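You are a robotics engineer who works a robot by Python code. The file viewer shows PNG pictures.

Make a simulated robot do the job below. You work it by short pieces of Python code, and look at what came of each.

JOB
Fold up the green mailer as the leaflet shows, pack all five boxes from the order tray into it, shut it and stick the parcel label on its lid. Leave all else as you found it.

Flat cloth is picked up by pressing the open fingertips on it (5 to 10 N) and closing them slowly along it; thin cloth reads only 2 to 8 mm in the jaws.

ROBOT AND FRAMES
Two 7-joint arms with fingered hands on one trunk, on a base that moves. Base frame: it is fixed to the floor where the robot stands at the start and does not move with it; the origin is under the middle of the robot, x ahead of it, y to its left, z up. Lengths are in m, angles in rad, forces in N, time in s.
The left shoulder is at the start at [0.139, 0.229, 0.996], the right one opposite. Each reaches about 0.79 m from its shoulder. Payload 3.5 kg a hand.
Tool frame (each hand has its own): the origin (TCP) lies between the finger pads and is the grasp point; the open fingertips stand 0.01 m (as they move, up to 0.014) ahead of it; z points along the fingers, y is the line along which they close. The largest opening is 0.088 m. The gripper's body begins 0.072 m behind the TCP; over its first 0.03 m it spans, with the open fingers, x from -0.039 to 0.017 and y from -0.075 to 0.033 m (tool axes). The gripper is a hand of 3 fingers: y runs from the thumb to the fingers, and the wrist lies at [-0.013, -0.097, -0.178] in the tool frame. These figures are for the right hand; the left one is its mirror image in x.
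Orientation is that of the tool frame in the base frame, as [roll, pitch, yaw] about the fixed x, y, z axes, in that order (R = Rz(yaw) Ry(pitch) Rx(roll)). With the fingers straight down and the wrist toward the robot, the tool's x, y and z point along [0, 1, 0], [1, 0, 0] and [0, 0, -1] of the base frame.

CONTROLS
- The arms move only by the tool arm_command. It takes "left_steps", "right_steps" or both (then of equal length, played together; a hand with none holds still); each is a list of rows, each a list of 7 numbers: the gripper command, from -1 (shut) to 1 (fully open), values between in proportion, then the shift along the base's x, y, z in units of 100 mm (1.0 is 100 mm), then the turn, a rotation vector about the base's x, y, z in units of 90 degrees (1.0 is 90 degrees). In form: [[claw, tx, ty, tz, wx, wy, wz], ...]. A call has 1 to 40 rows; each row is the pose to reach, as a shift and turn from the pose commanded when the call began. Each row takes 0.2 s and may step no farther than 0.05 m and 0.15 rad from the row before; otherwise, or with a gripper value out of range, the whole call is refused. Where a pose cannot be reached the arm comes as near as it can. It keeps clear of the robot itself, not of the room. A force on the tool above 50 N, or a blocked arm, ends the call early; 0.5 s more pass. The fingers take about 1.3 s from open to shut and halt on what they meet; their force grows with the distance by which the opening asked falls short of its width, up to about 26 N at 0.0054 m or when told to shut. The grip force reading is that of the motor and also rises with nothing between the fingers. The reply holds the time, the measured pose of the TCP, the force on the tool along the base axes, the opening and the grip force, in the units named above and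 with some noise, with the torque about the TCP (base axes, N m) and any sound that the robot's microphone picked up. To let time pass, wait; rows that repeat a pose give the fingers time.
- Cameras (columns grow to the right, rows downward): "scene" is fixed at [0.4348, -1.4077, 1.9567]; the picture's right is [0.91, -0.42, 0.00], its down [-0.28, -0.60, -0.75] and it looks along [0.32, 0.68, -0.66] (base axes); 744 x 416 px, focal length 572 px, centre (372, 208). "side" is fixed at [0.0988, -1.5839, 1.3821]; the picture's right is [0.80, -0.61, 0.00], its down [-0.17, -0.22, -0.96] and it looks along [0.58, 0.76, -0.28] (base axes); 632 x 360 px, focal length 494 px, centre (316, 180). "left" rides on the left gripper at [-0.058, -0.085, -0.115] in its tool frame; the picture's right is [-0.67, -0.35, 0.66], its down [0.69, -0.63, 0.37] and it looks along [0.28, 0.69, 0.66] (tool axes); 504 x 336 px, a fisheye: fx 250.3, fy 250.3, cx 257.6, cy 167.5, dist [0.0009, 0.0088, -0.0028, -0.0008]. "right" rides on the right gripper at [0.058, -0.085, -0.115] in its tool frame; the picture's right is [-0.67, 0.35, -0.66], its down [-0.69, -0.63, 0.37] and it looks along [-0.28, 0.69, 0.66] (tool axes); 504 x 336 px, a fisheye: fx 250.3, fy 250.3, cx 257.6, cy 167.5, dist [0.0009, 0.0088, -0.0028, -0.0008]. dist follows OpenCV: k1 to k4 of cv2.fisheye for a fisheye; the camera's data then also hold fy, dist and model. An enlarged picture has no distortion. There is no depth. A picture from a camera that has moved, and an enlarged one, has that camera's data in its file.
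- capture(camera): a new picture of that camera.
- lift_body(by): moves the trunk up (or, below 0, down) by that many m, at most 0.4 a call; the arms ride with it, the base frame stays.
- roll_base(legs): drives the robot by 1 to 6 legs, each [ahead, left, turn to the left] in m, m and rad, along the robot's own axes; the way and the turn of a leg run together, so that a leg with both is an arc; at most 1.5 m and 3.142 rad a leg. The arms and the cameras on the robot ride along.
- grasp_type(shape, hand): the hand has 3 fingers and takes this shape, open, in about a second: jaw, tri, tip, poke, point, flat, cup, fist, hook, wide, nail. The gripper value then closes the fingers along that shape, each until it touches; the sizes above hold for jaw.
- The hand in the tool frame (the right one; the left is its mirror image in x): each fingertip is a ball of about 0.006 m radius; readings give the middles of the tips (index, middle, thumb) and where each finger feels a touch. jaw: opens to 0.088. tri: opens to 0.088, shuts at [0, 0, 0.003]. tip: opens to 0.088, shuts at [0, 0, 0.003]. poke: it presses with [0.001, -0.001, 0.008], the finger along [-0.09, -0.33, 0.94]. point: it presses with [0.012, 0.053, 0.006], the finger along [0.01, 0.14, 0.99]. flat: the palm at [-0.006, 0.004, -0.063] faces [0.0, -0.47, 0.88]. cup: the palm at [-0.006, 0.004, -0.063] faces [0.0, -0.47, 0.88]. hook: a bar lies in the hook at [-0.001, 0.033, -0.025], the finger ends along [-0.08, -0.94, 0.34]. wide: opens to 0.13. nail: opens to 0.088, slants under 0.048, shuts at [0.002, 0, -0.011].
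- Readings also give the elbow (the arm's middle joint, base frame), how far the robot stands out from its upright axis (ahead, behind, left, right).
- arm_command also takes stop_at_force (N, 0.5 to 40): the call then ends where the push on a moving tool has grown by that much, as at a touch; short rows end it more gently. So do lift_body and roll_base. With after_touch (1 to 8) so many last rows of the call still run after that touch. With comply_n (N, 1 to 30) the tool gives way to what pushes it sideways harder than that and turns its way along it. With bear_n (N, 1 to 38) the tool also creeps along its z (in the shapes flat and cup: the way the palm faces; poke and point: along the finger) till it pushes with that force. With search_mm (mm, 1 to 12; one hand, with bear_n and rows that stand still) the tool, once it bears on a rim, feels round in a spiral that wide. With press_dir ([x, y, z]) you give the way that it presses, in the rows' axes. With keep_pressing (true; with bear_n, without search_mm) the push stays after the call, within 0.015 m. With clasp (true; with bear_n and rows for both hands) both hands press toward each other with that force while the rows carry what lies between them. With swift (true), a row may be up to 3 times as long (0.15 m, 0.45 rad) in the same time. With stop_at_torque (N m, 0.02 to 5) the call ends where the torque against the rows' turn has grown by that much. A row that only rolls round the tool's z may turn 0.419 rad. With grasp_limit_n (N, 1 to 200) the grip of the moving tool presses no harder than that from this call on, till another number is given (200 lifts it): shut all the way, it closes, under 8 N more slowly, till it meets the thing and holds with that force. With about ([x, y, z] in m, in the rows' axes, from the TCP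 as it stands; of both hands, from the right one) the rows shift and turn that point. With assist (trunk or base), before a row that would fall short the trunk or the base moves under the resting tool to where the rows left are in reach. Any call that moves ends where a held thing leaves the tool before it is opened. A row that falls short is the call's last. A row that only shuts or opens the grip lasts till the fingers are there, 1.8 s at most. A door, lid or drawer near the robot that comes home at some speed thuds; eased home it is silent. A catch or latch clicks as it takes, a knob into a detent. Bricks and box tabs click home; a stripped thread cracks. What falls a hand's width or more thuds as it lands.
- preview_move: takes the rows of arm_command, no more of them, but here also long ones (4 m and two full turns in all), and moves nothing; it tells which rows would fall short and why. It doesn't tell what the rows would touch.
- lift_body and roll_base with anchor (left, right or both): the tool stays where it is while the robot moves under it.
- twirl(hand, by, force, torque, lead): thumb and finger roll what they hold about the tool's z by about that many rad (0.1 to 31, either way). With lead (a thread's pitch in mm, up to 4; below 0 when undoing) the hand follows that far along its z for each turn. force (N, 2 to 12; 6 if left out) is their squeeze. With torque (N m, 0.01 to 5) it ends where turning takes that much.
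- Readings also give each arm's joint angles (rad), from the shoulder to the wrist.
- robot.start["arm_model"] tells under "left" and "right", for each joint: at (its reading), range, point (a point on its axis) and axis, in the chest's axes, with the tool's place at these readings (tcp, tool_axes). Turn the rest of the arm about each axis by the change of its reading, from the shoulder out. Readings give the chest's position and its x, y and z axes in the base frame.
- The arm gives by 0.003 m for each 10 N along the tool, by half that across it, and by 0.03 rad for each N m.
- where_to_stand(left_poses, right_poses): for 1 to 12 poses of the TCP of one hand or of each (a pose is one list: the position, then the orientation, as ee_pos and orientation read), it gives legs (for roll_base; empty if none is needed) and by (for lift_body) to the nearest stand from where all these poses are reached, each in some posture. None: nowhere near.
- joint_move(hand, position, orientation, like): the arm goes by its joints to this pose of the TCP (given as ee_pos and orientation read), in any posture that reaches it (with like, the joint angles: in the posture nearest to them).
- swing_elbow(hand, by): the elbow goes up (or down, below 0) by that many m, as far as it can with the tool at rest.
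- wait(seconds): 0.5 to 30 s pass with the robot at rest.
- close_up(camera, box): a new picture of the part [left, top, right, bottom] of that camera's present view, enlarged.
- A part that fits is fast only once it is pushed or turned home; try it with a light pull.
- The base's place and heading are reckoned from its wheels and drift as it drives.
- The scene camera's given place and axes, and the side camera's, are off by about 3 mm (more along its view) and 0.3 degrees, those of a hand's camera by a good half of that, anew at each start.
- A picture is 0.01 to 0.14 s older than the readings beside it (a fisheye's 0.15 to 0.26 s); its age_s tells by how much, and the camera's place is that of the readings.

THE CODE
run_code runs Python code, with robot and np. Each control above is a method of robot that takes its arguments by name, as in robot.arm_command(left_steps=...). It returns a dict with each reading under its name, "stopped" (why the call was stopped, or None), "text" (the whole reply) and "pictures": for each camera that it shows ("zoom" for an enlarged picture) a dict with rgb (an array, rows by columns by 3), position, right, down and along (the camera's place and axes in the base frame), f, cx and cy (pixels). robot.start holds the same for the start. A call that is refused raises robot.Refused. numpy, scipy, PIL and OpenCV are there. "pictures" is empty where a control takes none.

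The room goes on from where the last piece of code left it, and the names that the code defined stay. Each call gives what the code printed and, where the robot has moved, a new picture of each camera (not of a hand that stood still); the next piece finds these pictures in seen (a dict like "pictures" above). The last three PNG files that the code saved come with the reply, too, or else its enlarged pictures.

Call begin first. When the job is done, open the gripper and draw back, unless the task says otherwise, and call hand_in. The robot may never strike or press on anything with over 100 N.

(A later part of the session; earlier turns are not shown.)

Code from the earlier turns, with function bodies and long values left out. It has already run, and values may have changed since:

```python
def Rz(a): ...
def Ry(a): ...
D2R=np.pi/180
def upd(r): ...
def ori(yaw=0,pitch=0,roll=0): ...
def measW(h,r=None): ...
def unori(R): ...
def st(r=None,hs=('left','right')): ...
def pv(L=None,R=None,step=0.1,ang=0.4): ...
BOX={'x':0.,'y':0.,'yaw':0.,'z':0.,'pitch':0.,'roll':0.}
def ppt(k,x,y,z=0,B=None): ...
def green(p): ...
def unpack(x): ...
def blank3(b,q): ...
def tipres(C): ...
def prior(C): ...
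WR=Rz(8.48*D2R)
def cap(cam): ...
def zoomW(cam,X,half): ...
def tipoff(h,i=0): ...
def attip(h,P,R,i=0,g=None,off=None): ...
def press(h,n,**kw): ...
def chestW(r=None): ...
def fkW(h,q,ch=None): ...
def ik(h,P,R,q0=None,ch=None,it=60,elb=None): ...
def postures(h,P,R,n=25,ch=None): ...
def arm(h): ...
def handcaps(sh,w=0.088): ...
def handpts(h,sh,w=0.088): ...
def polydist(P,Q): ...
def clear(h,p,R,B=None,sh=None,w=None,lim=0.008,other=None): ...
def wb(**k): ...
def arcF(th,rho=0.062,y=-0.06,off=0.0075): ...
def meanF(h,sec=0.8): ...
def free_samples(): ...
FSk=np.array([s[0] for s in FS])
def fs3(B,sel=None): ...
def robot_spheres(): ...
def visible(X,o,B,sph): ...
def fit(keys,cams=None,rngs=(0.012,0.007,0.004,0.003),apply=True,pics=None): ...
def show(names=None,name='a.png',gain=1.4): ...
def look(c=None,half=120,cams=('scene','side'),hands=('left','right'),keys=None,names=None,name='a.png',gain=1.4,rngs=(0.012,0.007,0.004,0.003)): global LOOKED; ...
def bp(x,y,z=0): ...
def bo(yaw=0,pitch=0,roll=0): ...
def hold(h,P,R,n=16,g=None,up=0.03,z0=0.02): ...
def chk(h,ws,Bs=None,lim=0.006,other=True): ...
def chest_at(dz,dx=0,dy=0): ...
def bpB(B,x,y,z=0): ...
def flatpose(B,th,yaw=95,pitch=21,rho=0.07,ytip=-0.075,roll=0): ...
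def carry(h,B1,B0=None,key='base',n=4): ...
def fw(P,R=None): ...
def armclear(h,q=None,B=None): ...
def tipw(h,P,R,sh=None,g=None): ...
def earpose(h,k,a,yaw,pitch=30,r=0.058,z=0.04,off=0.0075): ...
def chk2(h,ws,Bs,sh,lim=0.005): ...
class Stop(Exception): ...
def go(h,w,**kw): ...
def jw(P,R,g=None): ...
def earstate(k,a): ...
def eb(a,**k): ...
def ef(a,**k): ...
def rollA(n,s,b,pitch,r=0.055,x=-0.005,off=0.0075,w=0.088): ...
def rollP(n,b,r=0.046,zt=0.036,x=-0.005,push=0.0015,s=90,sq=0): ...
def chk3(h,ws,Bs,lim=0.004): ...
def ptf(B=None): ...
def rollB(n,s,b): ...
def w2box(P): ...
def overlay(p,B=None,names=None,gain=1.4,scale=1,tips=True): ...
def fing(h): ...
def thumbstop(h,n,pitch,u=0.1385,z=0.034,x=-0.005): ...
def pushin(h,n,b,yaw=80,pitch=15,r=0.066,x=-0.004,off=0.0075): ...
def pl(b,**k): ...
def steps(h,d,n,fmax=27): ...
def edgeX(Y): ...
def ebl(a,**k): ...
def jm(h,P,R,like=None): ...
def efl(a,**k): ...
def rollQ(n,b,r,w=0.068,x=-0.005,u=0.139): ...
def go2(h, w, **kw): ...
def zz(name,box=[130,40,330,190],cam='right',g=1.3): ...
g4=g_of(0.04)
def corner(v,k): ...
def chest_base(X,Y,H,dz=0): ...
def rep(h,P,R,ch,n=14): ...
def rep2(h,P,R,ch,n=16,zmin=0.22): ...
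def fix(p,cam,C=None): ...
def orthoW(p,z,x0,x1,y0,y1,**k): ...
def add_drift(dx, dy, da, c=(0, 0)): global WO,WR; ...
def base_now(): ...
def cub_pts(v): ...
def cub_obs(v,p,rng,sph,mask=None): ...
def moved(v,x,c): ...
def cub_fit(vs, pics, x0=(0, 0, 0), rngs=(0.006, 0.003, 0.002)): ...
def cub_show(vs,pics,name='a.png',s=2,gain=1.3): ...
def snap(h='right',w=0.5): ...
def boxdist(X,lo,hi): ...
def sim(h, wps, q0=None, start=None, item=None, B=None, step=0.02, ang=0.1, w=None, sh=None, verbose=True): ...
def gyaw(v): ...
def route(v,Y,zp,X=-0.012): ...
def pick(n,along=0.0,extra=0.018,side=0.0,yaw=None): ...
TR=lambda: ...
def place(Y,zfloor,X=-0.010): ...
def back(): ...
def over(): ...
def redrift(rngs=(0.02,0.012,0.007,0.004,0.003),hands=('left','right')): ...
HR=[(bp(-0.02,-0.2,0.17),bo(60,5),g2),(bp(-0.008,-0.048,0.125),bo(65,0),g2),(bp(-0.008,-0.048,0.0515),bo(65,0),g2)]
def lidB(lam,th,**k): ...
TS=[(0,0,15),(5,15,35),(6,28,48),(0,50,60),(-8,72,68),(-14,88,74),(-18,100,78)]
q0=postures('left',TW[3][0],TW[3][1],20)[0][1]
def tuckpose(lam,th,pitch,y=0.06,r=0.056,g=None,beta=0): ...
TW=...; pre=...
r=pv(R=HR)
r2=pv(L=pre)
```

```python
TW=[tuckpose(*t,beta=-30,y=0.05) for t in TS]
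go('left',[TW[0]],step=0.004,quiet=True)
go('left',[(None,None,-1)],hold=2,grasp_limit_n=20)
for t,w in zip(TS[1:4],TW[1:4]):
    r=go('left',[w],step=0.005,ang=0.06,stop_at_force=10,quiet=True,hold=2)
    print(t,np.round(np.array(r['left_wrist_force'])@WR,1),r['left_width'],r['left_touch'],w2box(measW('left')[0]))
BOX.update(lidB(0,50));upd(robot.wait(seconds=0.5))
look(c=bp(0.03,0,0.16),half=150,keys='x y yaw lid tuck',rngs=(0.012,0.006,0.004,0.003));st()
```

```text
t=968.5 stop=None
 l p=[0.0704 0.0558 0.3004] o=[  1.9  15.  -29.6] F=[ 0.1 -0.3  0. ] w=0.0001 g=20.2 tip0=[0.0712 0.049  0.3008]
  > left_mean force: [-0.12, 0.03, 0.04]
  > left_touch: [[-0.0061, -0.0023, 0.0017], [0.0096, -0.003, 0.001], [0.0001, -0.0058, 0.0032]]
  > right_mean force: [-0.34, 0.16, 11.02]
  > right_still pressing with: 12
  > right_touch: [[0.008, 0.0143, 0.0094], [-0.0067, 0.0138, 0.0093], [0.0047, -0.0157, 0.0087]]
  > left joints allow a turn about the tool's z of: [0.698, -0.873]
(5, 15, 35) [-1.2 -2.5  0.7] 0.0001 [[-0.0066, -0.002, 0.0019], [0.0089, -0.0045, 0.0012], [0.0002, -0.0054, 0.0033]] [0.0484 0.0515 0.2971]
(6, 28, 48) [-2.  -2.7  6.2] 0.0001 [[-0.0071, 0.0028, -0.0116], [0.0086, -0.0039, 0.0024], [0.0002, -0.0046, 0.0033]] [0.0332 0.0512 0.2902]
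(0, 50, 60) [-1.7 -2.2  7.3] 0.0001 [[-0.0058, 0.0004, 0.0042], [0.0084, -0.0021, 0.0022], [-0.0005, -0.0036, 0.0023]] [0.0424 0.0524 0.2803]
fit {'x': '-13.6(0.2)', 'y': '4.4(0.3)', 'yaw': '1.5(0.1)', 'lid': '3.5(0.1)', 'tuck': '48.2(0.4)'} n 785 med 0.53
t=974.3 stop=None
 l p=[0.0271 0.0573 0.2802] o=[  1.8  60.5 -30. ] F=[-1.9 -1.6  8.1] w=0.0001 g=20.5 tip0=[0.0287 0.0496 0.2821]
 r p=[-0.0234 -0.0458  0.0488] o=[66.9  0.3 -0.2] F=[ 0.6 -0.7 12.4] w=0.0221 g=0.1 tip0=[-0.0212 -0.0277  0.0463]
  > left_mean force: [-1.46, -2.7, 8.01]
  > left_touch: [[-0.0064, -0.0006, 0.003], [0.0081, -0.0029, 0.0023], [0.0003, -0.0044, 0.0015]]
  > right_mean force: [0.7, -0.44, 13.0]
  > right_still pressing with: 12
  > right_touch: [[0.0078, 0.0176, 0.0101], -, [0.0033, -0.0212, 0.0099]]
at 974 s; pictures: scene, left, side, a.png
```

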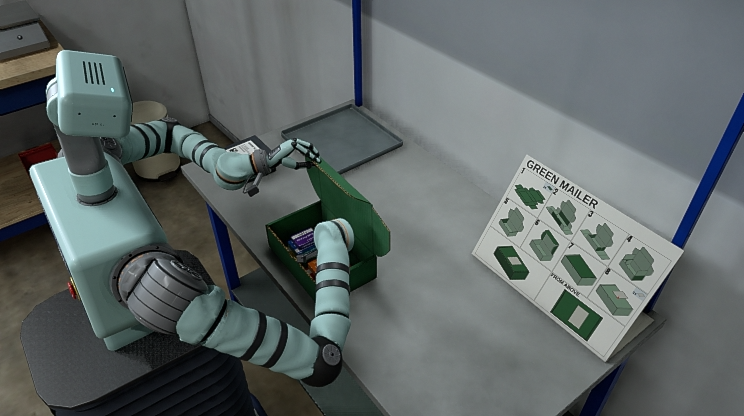

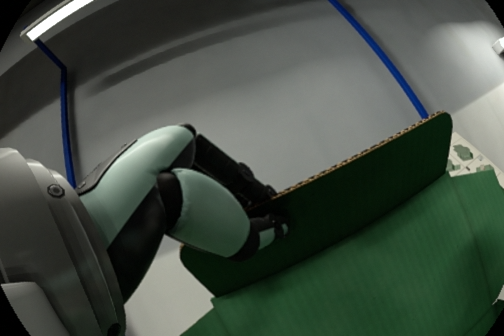

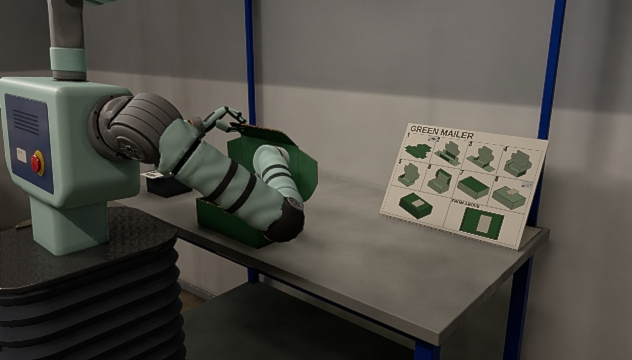

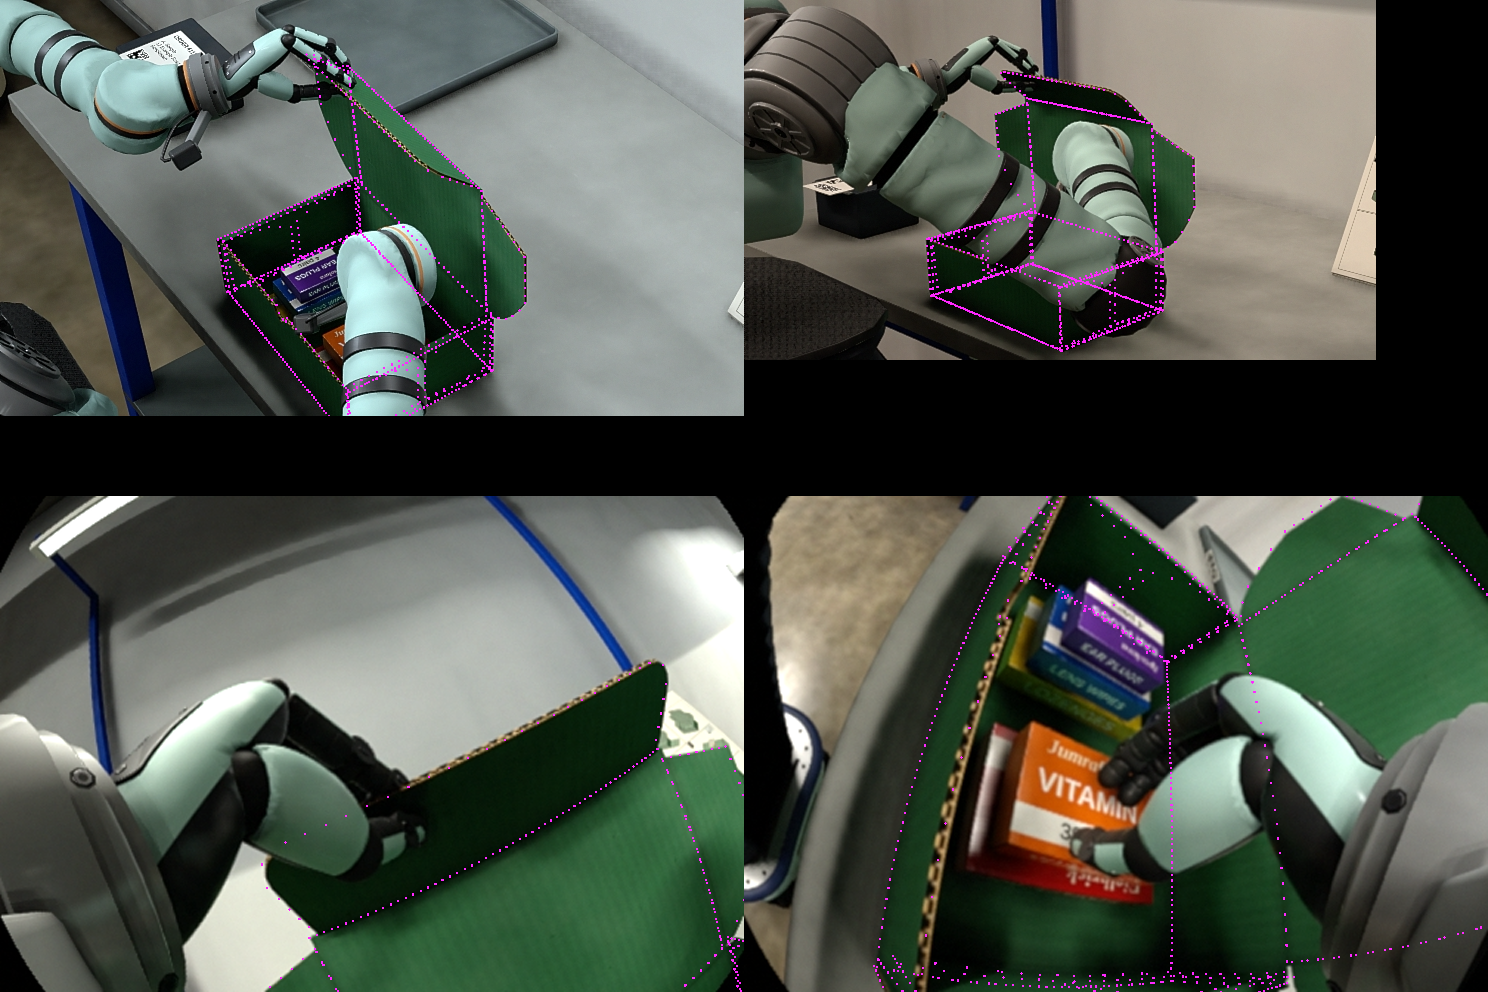

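```python
for t,w in zip(TS[4:],TW[4:]):
    r=go('left',[w],step=0.005,ang=0.06,stop_at_force=10,quiet=True,hold=3)
    print(t,np.round(np.array(r['left_mean force'])@WR,1),np.round(np.array(r['left_moment'])@WR,2),r['left_width'],r['left_touch'],w2box(measW('left')[0]))
BOX.update(lidB(-18,100));upd(robot.wait(seconds=0.5))
look(c=bp(0.03,0,0.16),half=150,keys='x y yaw lid tuck back',rngs=(0.012,0.006,0.004,0.003));st()
```

```text
(-8, 72, 68) [-1.2 -1.3  6.3] [-0.03 -0.07  0.02] 0.0001 [[-0.0056, -0.0016, 0.0033], [0.0067, -0.0006, 0.0031], [-0.0004, -0.0038, 0.0012]] [0.0546 0.0506 0.2672]
(-14, 88, 74) [-0.9 -2.   5.3] [-0.08 -0.05 -0.01] 0.0001 [[-0.005, -0.0021, 0.0027], [0.0072, -0.0009, 0.004], [0.0, -0.0051, 0.0012]] [0.0702 0.0502 0.254 ]
(-18, 100, 78) [-0.8 -2.9  5.4] [-0.04 -0.03  0.01] 0.0001 [[-0.0049, -0.002, 0.0035], [0.0078, -0.001, 0.0031], [-0.0003, -0.0054, 0.0006]] [0.0762 0.0515 0.2431]
fit {'x': '-13.7(0.2)', 'y': '5.1(0.2)', 'yaw': '1.4(0.1)', 'lid': '-6.4(0.7)', 'tuck': '103.5(0.4)', 'back': '83.5(0.5)'} n 801 med 0.51
t=979.6 stop=None
 l p=[0.0613 0.0578 0.243 ] o=[  0.3  78.2 -28.9] F=[-1.  -3.2  4.4] w=0.0001 g=19.6 tip0=[0.0619 0.0515 0.2434]
 r p=[-0.0231 -0.0448  0.0484] o=[66.9  0.3 -0. ] F=[ 0.3 -0.4 12.5] w=0.0216 g=0.1 tip0=[-0.0219 -0.0275  0.0449]
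  > left_mean force: [-0.94, -2.98, 5.55]
  > left_touch: [[-0.0054, -0.0023, 0.0035], [0.0078, -0.0013, 0.0029], [0.0004, -0.0047, 0.0019]]
  > right_mean force: [0.16, -0.49, 13.41]
  > right_still pressing with: 12
  > right_touch: [[0.0079, 0.0175, 0.0096], -, [0.0029, -0.0207, 0.0096]]
at 980 s; pictures: scene, left, side, a.png
```

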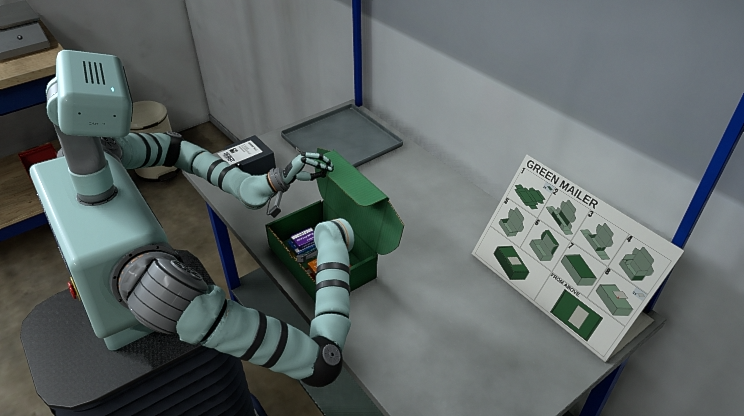

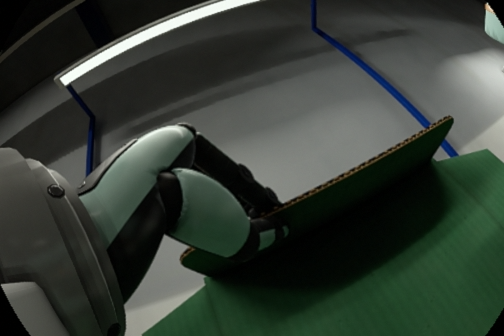

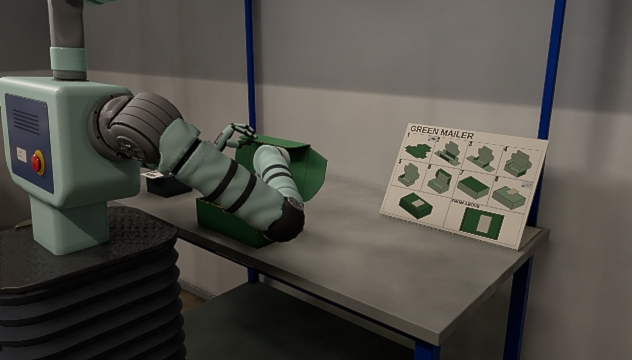

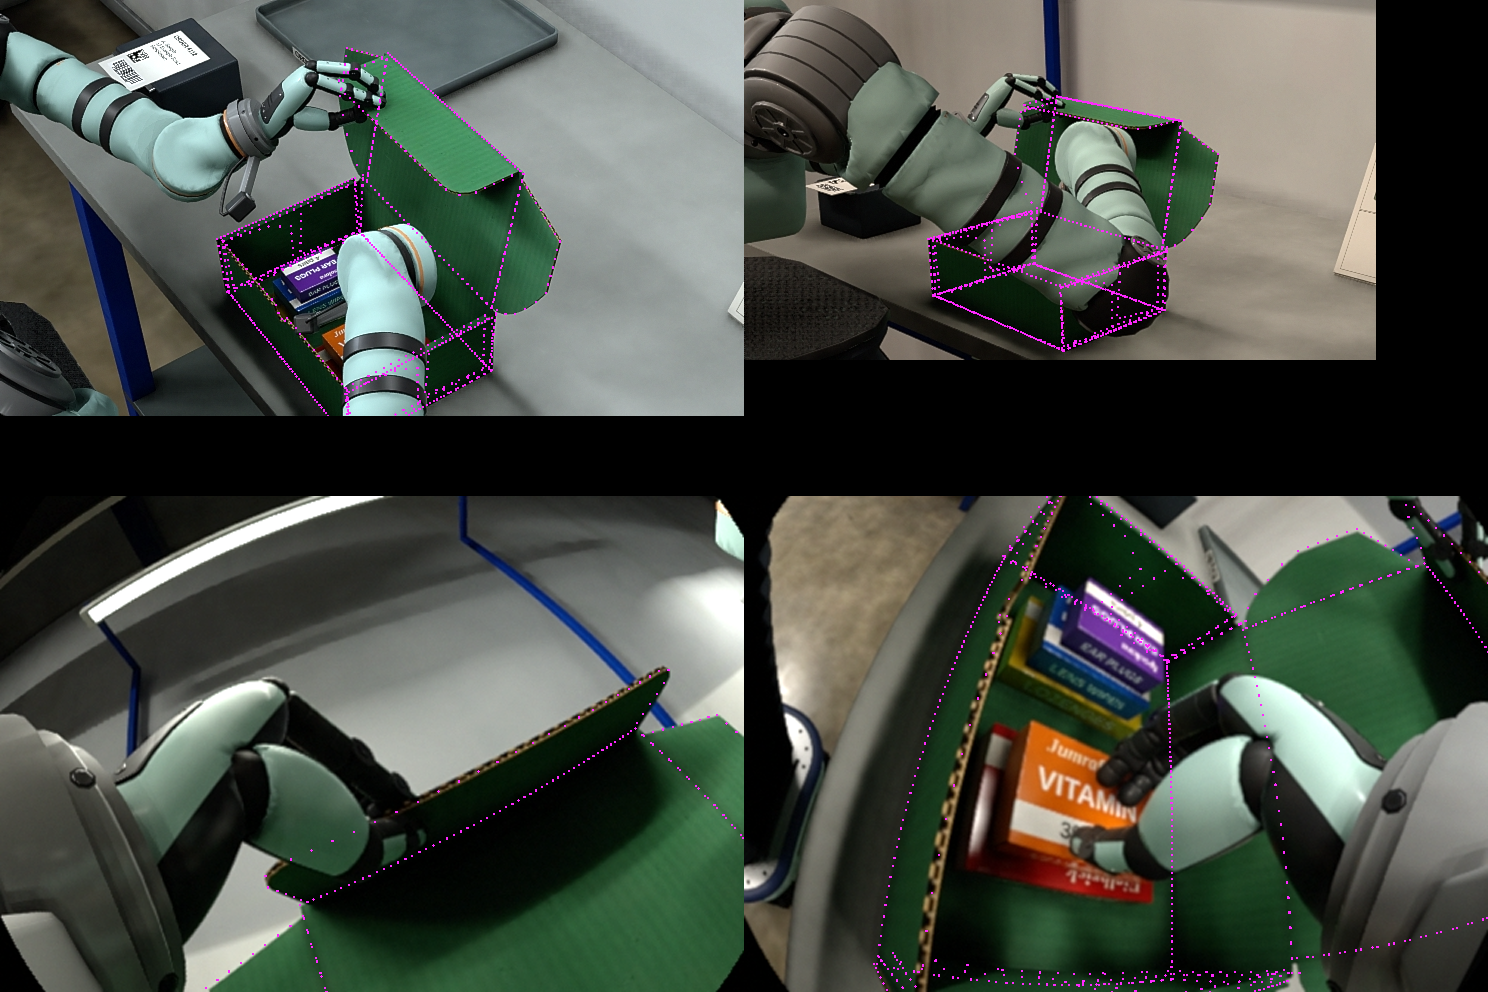

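```python
BOX.update(back=88.5)
for t in [(-12,86,74),(-5,74,68),(1,64,64)]:
    w=tuckpose(*t,beta=-30,y=0.05)
    r=go('left',[w],step=0.005,ang=0.06,stop_at_force=10,quiet=True,hold=3)
    print(t,np.round(np.array(r['left_mean force'])@WR,1),np.round(np.array(r['left_moment'])@WR,2))
go('left',[(None,None,g4)],hold=3,quiet=True)
p,R=measW('left');go2('left',[(p-R[:,2]*0.05+[0,0,0.005],R,None)],step=0.008,quiet=True)
BOX.update(lidB(0,64));upd(robot.wait(seconds=0.5))
look(c=bp(0.03,0,0.16),half=150,keys='x y yaw lid tuck back front',rngs=(0.012,0.006,0.004,0.003));st()
```

```text
(-12, 86, 74) [-0.4 -3.9  1.8] [-0.03 -0.01  0.04]
(-5, 74, 68) [ 0.4 -3.3  0.4] [-0.02 -0.01  0.03]
(1, 64, 64) [ 0.2 -2.8  0.7] [-0.04 -0.01 -0.03]
fit {'x': '-13.8(0.3)', 'y': '5.4(0.2)', 'yaw': '1.8(0.1)', 'lid': '1.2(0.7)', 'tuck': '68.2(0.4)', 'back': '88.8(0.5)', 'front': '92.7(0.4)'} n 797 med 0.5
t=989.8 stop=None
 l p=[-0.0258  0.0819  0.2906] o=[  0.9  63.6 -29.8] F=[ 1.4  0.3 -0.3] w=0.0409 g=0.1 tip0=[-0.0139  0.0765  0.3136]
 r p=[-0.0225 -0.0431  0.049 ] o=[67.   0.4 -0.1] F=[ 0.9 -0.9 12.7] w=0.0217 g=0.2 tip0=[-0.0202 -0.0248  0.0451]
  > left_mean force: [-0.06, -0.36, 0.38]
  > right_mean force: [1.44, -0.45, 12.17]
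  > right_still pressing with: 12
  > right_touch: [[0.0089, 0.0179, 0.0096], -, [0.0045, -0.0205, 0.0105]]
at 990 s; pictures: scene, left, side, a.png
```

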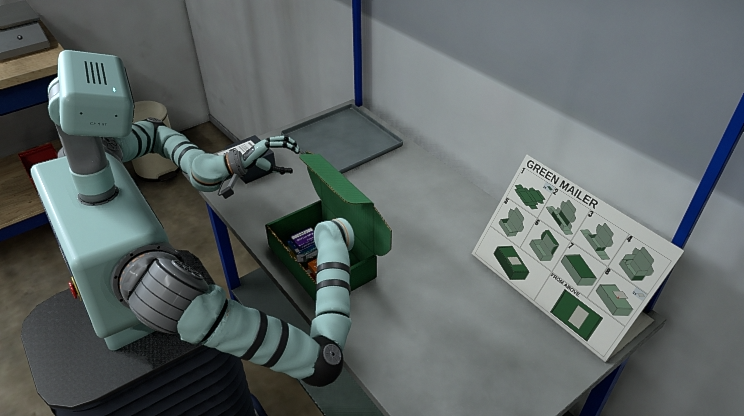

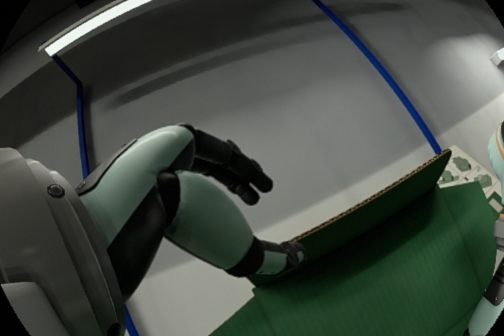

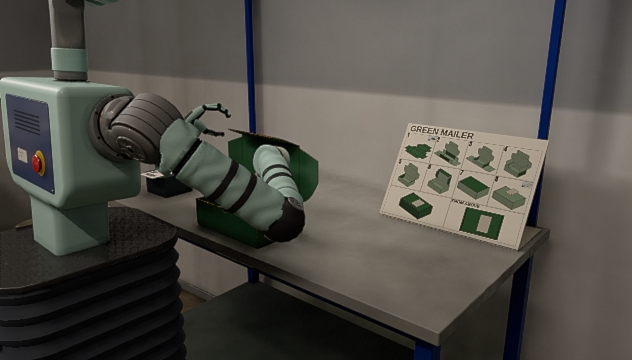

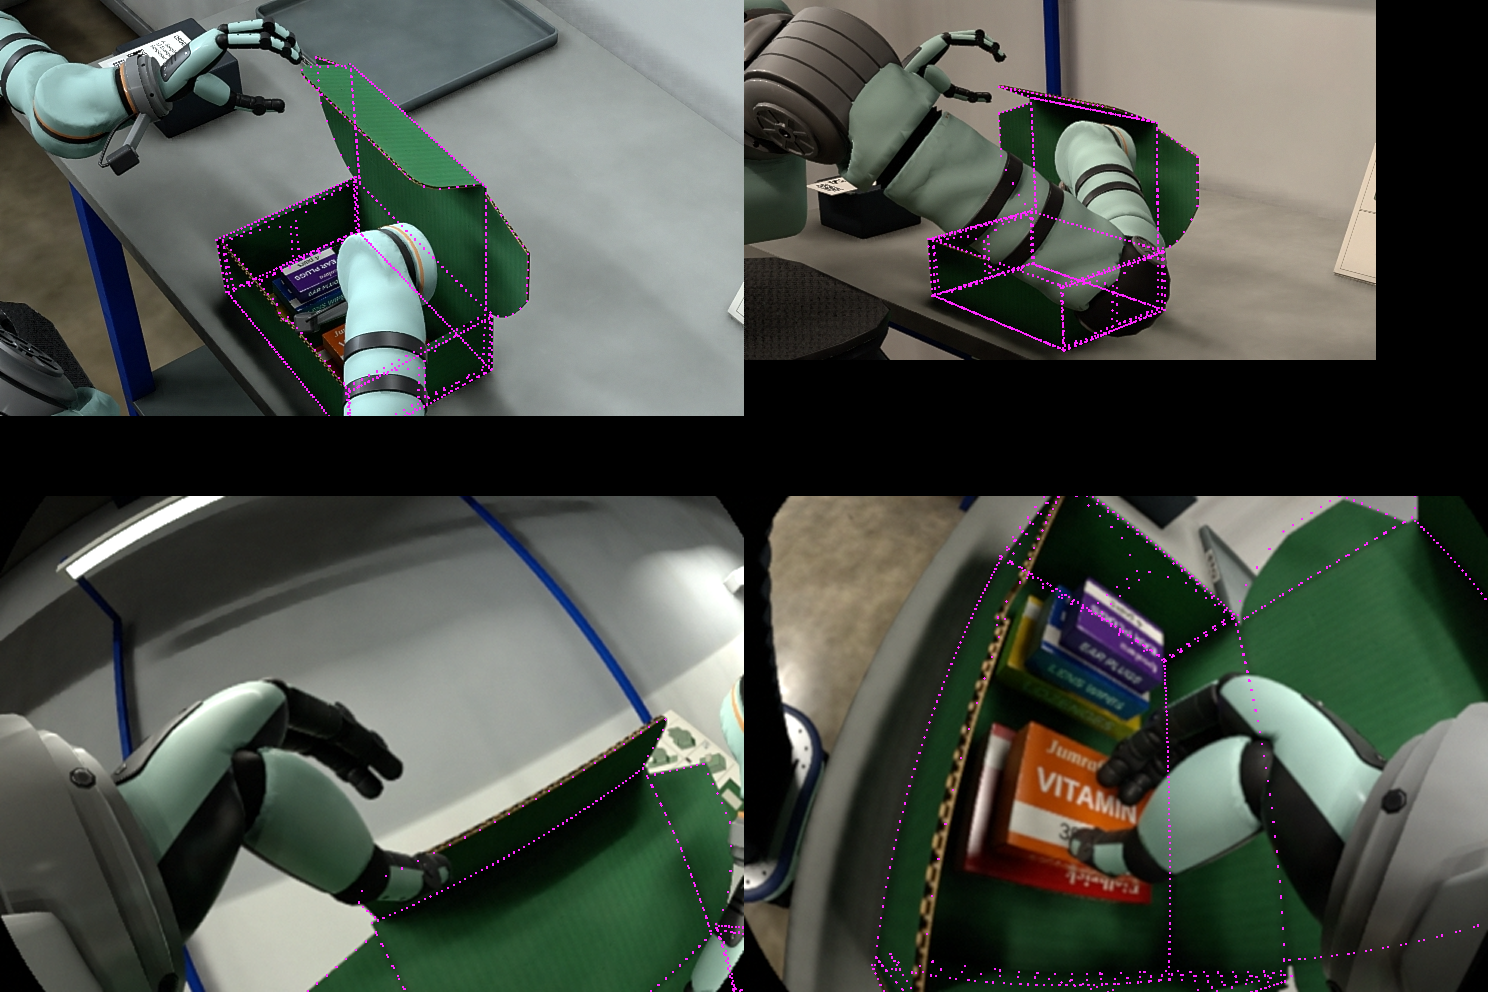

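```python
def flapB(n,lam,th): return wb(**{'lid':lam+90-BOX['back'],'lf'+n:th})
def flappinch(n,lam,th,psi,var='F',beta=40,h=0.105,r=0.054,g=None):
    sg=1 if n=='L' else -1;a=psi*D2R;u=np.array([-np.sin(a),sg*np.cos(a),0]);nn=np.array([np.cos(a),sg*np.sin(a),0])
    y=nn if var=='T' else -nn;z=-u*np.cos(beta*D2R)-np.array([0,0,1])*np.sin(beta*D2R);R=Rz(BOX['yaw']*D2R)@np.c_[np.cross(y,z),y,z]
    return (ppt('lf'+n,0.1615+h,sg*(0.1187+r),0,flapB(n,lam,th))-R@[0,0,0.003],R,g)
FS=[(0,0,15),(3,15,35),(3,30,48),(0,50,62),(0,72,74),(0,92,86)]
for var,beta in (('T',20),('F',35)):
    print(var,beta)
    FW=[flappinch('L',*t,var=var,beta=beta) for t in FS];w0=FW[0]
    pre=[([-0.03,0.22,0.28],w0[1] if var=='T' else ori(-70,20),g4),(w0[0]-w0[1][:,2]*0.05,w0[1],g4),(w0[0],w0[1],g4)]
    q=sim('left',pre);prev=pre[-1]
    for t,w in zip(FS[1:],FW[1:]):
        q=sim('left',[w],q0=q,start=prev[:2],B=flapB('L',t[0],t[1]),w=0.003);prev=w
        print('    ',np.round(w2box(w[0]),3),clear('left',w[0],w[1],flapB('L',t[0],t[1]),sh='jaw',w=0.003,lim=0.02,other=True))
```

```text
T 20
0 mg 0.03 err 0.0004 e [-0.36  0.4   0.11] [ 0.2  0.5  0.3  2.3  1.5 -1.4  1.6] {'arm:table': 11}
1 mg 0.24 err 0.0000 e [-0.34  0.36  0.1 ] [ 0.3  0.4  0.2  1.9  1.4 -1.3  1.2] {}
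2 mg 0.58 err 0.0000 e [-0.33  0.32  0.09] [ 0.3  0.3  0.1  1.9  1.2 -1.2  1.2] {'arm:table': 24, 'hand:lfL': 17}
0 mg 0.35 err 0.0000 e [-0.37  0.24  0.07] [ 0.2 -0.   0.1  2.2  0.7 -1.2  1.4] {'arm:table': 2, 'hand:lfL': -5}
     [0.064 0.173 0.184] {'mid:lfL': -1.9, 'thumb:lfL': -0.2, 'index:lfL': -1.4}
0 mg 0.15 err 0.0000 e [-0.4   0.17  0.08] [ 0.1 -0.3  0.   2.2  0.2 -1.1  1.5] {'arm:table': 2, 'hand:lfL': -6}
     [0.051 0.167 0.184] {'mid:lfL': -1.7, 'thumb:lfL': -0.1, 'index:lfL': -1.0}
0 mg 0.03 err 0.0000 e [-0.42  0.14  0.09] [ 0.  -0.4 -0.2  2.2 -0.3 -1.1  1.8] {'arm:table': 14, 'hand:lfL': -5}
     [0.041 0.155 0.185] {'mid:lfL': -0.8, 'thumb:lfL': 0.0, 'index:lfL': 0.1}
0 mg 0.03 err 0.0000 e [-0.42  0.13  0.09] [ 0.  -0.4 -0.4  2.1 -0.7 -1.2  2.2] {'arm:table': 19, 'hand:lfL': -5}
     [0.031 0.136 0.185] {'mid:lfL': -0.1, 'thumb:lfL': 0.0, 'index:lfL': 0.1}
0 mg 0.03 err 0.0000 e [-0.4   0.13  0.09] [ 0.1 -0.4 -0.5  2.  -0.9 -1.5  2.6] {'arm:table': 21, 'hand:lfL': -5}
     [0.029 0.117 0.185] {'mid:lfL': 0.3, 'thumb:lfL': -0.4, 'index:lfL': -0.2}
F 35
0 mg 0.04 err 0.0002 e [-0.31  0.51  0.48] [ 1.8  1.6 -1.8  2.  -0.6  0.7  1.8] {}
1 mg 0.57 err 0.0000 e [-0.17  0.42  0.38] [ 1.4  1.  -1.5  1.  -1.   2.  -0.6] {}
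2 mg 0.87 err 0.0000 e [-0.16  0.4   0.37] [ 1.4  0.9 -1.5  0.9 -1.   1.9 -0.5] {'hand:lfL': 16}
0 mg 1.04 err 0.0000 e [-0.21  0.47  0.37] [ 1.3  1.2 -1.4  1.5 -0.7  1.3 -0. ] {'hand:lfL': -6}
     [0.064 0.173 0.185] {'mid:lfL': -2.6, 'thumb:lfL': -3.6, 'index:lfL': 0.7}
0 mg 0.79 err 0.0000 e [-0.24  0.49  0.38] [ 1.2  1.3 -1.4  1.7 -0.6  0.8  0.3] {'hand:lfL': -5}
     [0.051 0.167 0.184] {'mid:lfL': -2.3, 'thumb:lfL': -3.2, 'index:lfL': 0.7}
0 mg 0.55 err 0.0001 e [-0.25  0.5   0.4 ] [ 1.3  1.3 -1.5  2.  -0.6  0.4  0.6] {'hand:lfL': -6}
     [0.042 0.155 0.186] {'mid:lfL': -1.2, 'thumb:lfL': -2.1, 'index:lfL': 0.4}
0 mg 0.38 err 0.0001 e [-0.23  0.48  0.44] [ 1.6  1.3 -1.9  2.1 -0.5 -0.1  1. ] {'hand:lfL': -5}
     [0.032 0.136 0.186] {'mid:lfL': -0.2, 'thumb:lfL': -0.0, 'index:lfL': 0.1}
0 mg 0.28 err 0.0000 e [-0.2   0.44  0.48] [ 1.8  1.2 -2.1  2.2 -0.1 -0.6  1.1] {'hand:lfL': -6}
     [0.029 0.117 0.186] {'mid:lfL': 0.5, 'thumb:lfL': 0.0, 'index:lfL': -0.3}
at 990 s; pictures: none, as the robot has not moved
```

```python
FW=[flappinch('L',*t,var='F',beta=35) for t in FS];w0=FW[0]
pre=[([-0.01,0.15,0.30],ori(-45,40,-10),g4),([0.02,0.22,0.28],ori(-95,20,-10),g4),(w0[0]-w0[1][:,2]*0.055,w0[1],g4),(w0[0],w0[1],g4)]
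sim('left',pre);print(unori(w0[1]),unori(FW[-1][1]))
r=pv(L=pre+FW[1:],step=0.05,ang=0.2)
if 'every row' in r['text']:
    go('left',pre[:3],step=0.022,ang=0.1,quiet=True);arm('left')
    go('left',pre[3:],step=0.008,stop_at_force=3,quiet=True);upd(robot.wait(seconds=0.5))
    look(c=bp(0.03,0.08,0.16),half=130,keys='x y yaw lid lfL',rngs=(0.006,0.004,0.003));st()
```

```text
0 mg 0.05 err 0.0002 e [-0.3   0.52  0.43] [ 1.3  1.6 -1.3  2.2 -0.1 -0.   1.8] {}
1 mg 0.39 err 0.0000 e [-0.2   0.44  0.44] [ 1.6  1.2 -1.6  1.3 -0.8  1.7  1.2] {}
2 mg 0.81 err 0.0000 e [-0.18  0.43  0.38] [ 1.4  1.  -1.4  1.  -1.1  2.1 -0.6] {}
3 mg 0.84 err 0.0000 e [-0.16  0.4   0.36] [ 1.4  0.9 -1.4  0.9 -1.   2.  -0.5] {'hand:lfL': 16}
[-163.1775   -0.       55.    ] [-92.1775  -0.      55.    ]
29 rows: every row is in reach
left fingertips at the last pose, as now bent (base frame): [[0.742, -0.366, 1.032], [0.75, -0.365, 1.043], [0.741, -0.313, 1.036]]
left q [ 1.379  1.012 -1.37   0.993 -1.087  2.075 -0.552] elbow [-0.1744  0.4259  0.3716] trunk [-0.295, 0.159]
Traceback (most recent call last):
  File "code142", line 8, in <module>
    look(c=bp(0.03,0.08,0.16),half=130,keys='x y yaw lid lfL',rngs=(0.006,0.004,0.003));st()
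    ~~~~^^^^^^^^^^^^^^^^^^^^^^^^^^^^^^^^^^^^^^^^^^^^^^^^^^^^^^^^^^^^^^^^^^^^^^^^^^^^^^^
  File "code23", line 85, in look
    if keys: fit(keys.split(),rngs=rngs)
             ~~~^^^^^^^^^^^^^^^^^^^^^^^^
  File "code23", line 48, in fit
    X,Tn=fs3(B);O=[]
         ~~~^^^
  File "code23", line 20, in fs3
    m=FSk==k;X[m]=FSq[m]@F[k][0].T+F[k][1];Tn[m]=FSt[m]@F[k][0].T
             ~^^^
IndexError: boolean index did not match indexed array along axis 0; size of axis is 6 but size of corresponding boolean axis is 740
at 1000 s; pictures: scene, left, side, 1068_zoom.png, 1069_zoom.png
```

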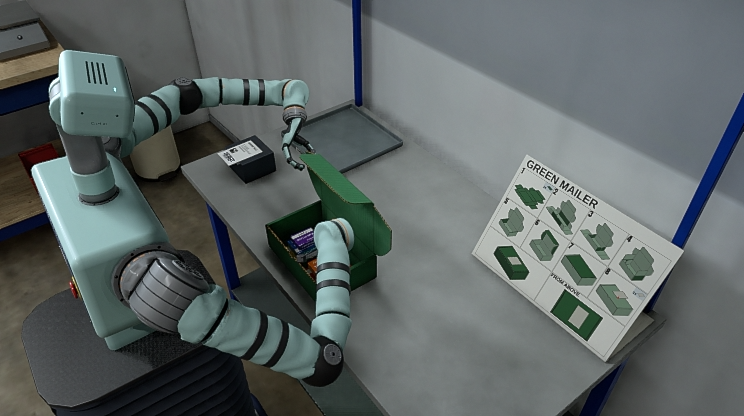

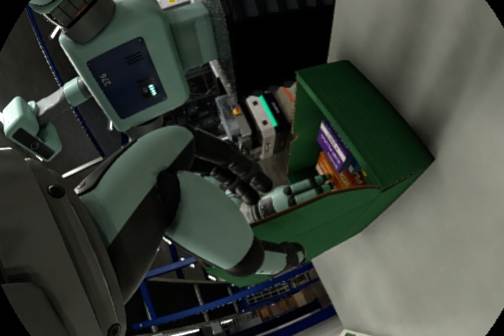

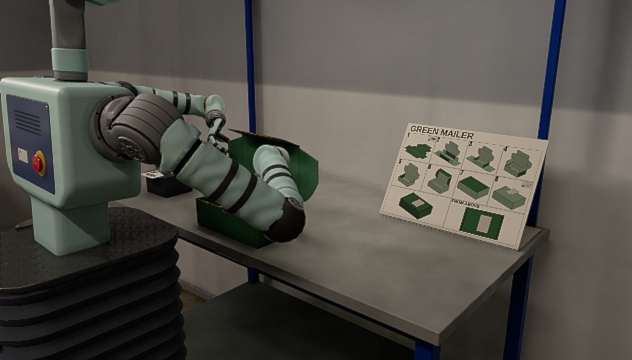

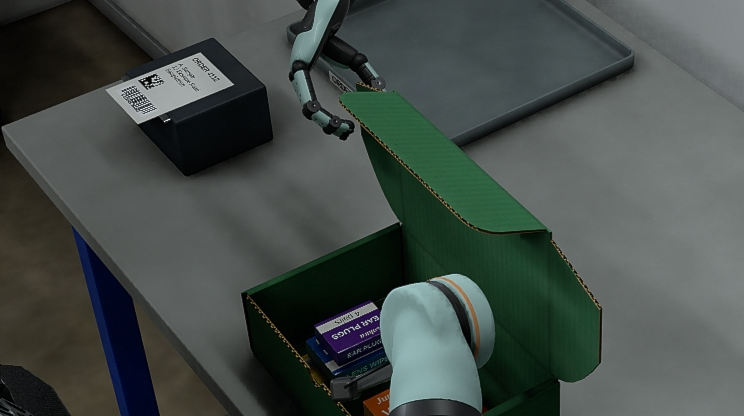

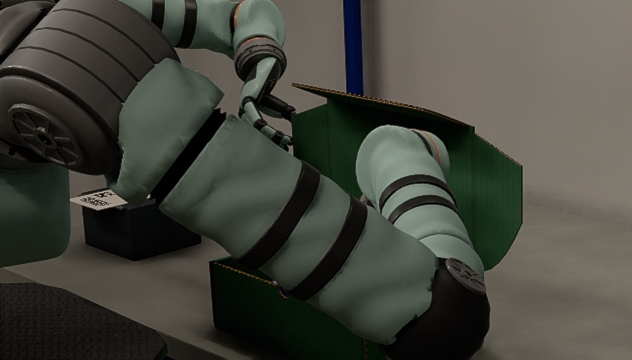

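```python
FLS=FS;FS=list(range(len(FSk)))
fit('x y yaw lid lfL'.split(),rngs=(0.006,0.004,0.003))
def foldflap(h,n,idx):
    for i in idx:
        t=FLS[i];w=FW[i];r=go(h,[w],step=0.005,ang=0.06,stop_at_force=10,quiet=True,hold=3)
        print(t,np.round(np.array(r[h+'_mean force'])@WR,1),np.round(np.array(r[h+'_moment'])@WR,2),r[h+'_width'],r[h+'_touch'],w2box(measW(h)[0]))
FW=[flappinch('L',*t,var='F',beta=35) for t in FLS]
go('left',[FW[0]],step=0.004,quiet=True)
go('left',[(None,None,-1)],hold=2,grasp_limit_n=18)
foldflap('left','L',[1,2,3])
BOX.update(flapB('L',0,50));upd(robot.wait(seconds=0.5))
look(c=bp(0.03,0.04,0.16),half=130,keys='x y yaw lid lfL',rngs=(0.012,0.006,0.004,0.003))
```

```text
fit {'x': '-13.2(0.2)', 'y': '5.6(0.2)', 'yaw': '2.0(0.1)', 'lid': '1.4(0.1)', 'lfL': '-2.6(0.6)'} n 881 med 0.57
t=1004.0 stop=None
 l p=[0.0662 0.184  0.1831] o=[-162.8   -0.3   55.1] F=[-0.6  1.2 -0.1] w=0.0001 g=17.9 tip0=[0.0636 0.1825 0.1762]
  > left_mean force: [-0.14, 0.0, -0.13]
  > left_touch: [[-0.0043, 0.0009, 0.0041], [0.0101, 0.0013, 0.0031], [0.0, -0.002, 0.0017]]
  > right_mean force: [-0.29, 0.37, 11.84]
  > right_still pressing with: 12
  > right_touch: [-, -, [0.0022, -0.0216, 0.0101]]
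  > left joints allow a turn about the tool's z of: [6.283, -4.363]
(3, 15, 35) [ 0.4  0.8 -3.7] [-0.01  0.02 -0.1 ] 0.0001 [[-0.004, 0.0001, 0.0043], [0.01, 0.0037, 0.005], [-0.0004, -0.0031, 0.0017]] [0.0639 0.1729 0.186 ]
(3, 30, 48) [ 0.6  1.8 -2.7] [ 0.01  0.03 -0.01] 0.0001 [[-0.0036, -0.0004, 0.0043], [0.0096, 0.002, 0.004], [-0.0007, -0.0034, 0.003]] [0.0517 0.166  0.1853]
(0, 50, 62) [ 0.3  1.9 -2.4] [-0.02  0.02 -0.01] 0.0001 [[-0.0046, 0.0005, 0.004], [0.0097, 0.0013, 0.0043], [-0.0005, -0.0026, 0.0019]] [0.043  0.1548 0.1859]
fit {'x': '-15.2(0.2)', 'y': '6.4(0.3)', 'yaw': '2.3(0.1)', 'lid': '-0.1(0.1)', 'lfL': '49.3(0.8)'} n 1020 med 0.92
at 1011 s; pictures: scene, left, side, a.png
```

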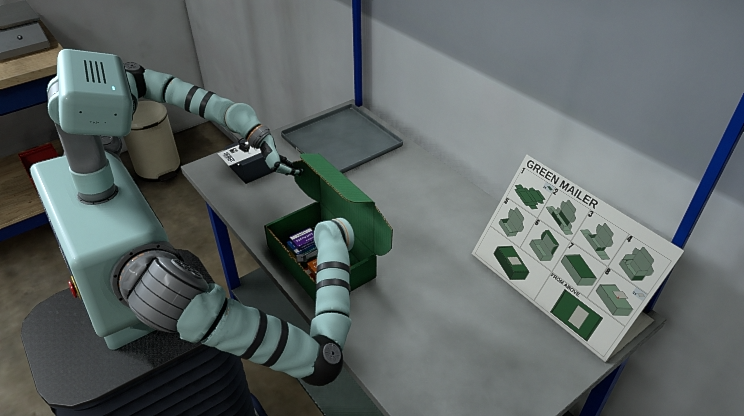

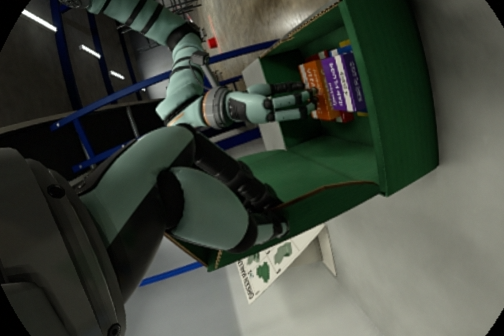

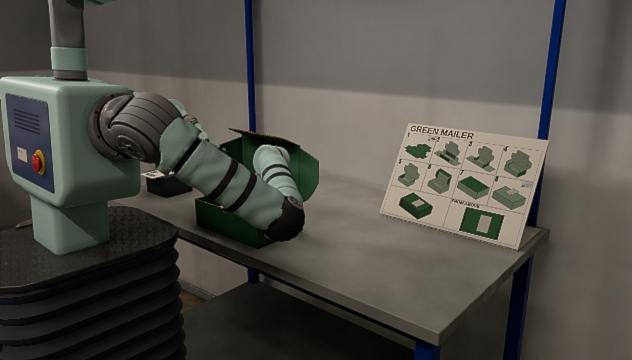

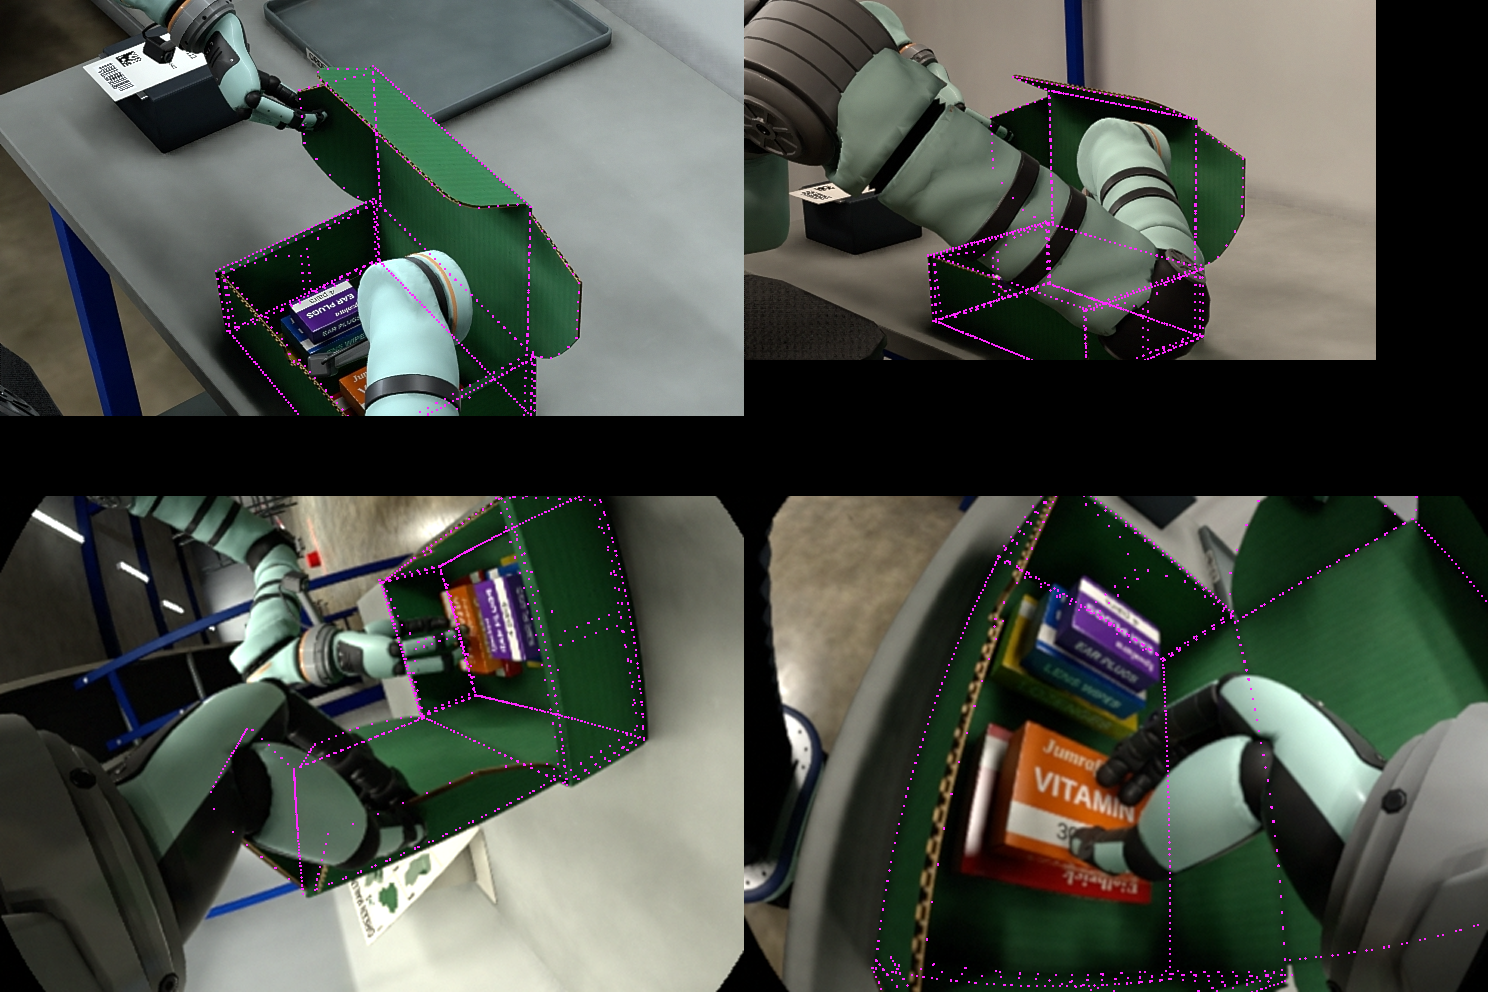

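```python
BOX.update(x=-0.0135,y=0.0056,yaw=2.0)
FLS=FLS[:6]+[(0,75,72),(0,60,60)]
FW=[flappinch('L',*t,var='F',beta=35,h=0.1025) for t in FLS]
foldflap('left','L',[4,5])
BOX.update(flapB('L',0,92));upd(robot.wait(seconds=0.5))
look(c=bp(0.03,0.04,0.16),half=130,keys='x y yaw lid lfL',rngs=(0.008,0.004,0.003),name='b.png')
foldflap('left','L',[6,7])
go('left',[(None,None,g4)],hold=3,quiet=True)
p,R=measW('left');go2('left',[(p-R[:,2]*0.06,R,None)],step=0.008,quiet=True)
BOX.update(flapB('L',0,57));upd(robot.wait(seconds=0.5))
look(c=bp(0.03,0.04,0.16),half=130,keys='x y yaw lid lfL tuck',rngs=(0.008,0.004,0.003));st()
```

```text
(0, 72, 74) [ 1.6  2.  -1.8] [-0.03 -0.02  0.07] 0.0001 [[-0.0035, 0.001, 0.003], [0.0096, 0.0008, 0.0027], [0.0002, -0.0018, 0.0028]] [0.031  0.1348 0.1839]
(0, 92, 86) [ 0.2  2.6 -0.2] [-0.04 -0.02  0.04] 0.0001 [[-0.0042, 0.0011, 0.003], [0.0092, 0.0001, 0.0032], [0.0011, -0.0018, 0.0028]] [0.0279 0.1167 0.1834]
fit {'x': '-16.3(0.2)', 'y': '4.5(0.2)', 'yaw': '2.4(0.1)', 'lid': '1.0(0.1)', 'lfL': '89.2(0.9)'} n 931 med 0.51
(0, 75, 72) [-0.4  0.6  0.4] [-0.04 -0.05  0.04] 0.0001 [[-0.0039, 0.0017, 0.0034], [0.0091, 0.0017, 0.003], [0.0015, -0.0015, 0.0023]] [0.034  0.135  0.1839]
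(0, 60, 60) [-0.5  0.6  0.8] [-0.03  0.03  0.01] 0.0001 [[-0.0036, 0.0009, 0.0026], [0.0092, 0.0019, 0.0034], [0.0012, -0.002, 0.0019]] [0.0406 0.1468 0.184 ]
fit {'x': '-14.7(0.2)', 'y': '5.4(0.3)', 'yaw': '2.4(0.1)', 'lid': '1.6(0.1)', 'lfL': '57.5(0.7)', 'tuck': '68.3(0.4)'} n 1016 med 0.96
t=1024.4 stop=None
 l p=[-0.0245  0.1765  0.218 ] o=[-117.8   -0.1   54.8] F=[-0.   0.6  0. ] w=0.0395 g=0.1 tip0=[-0.0374  0.1541  0.2103]
 r p=[-0.0231 -0.0431  0.0489] o=[67.   0.4 -0.3] F=[ 0.3  0.5 11.3] w=0.0230 g=0.1 tip0=[-0.0208 -0.0255  0.0464]
  > left_mean force: [0.01, 0.14, -0.44]
  > right_mean force: [-0.14, 0.4, 11.08]
  > right_still pressing with: 12
  > right_touch: [[0.0082, 0.0167, 0.01], [-0.0063, 0.0149, 0.0097], [0.0033, -0.0205, 0.0094]]
at 1024 s; pictures: scene, left, side, b.png, a.png
```

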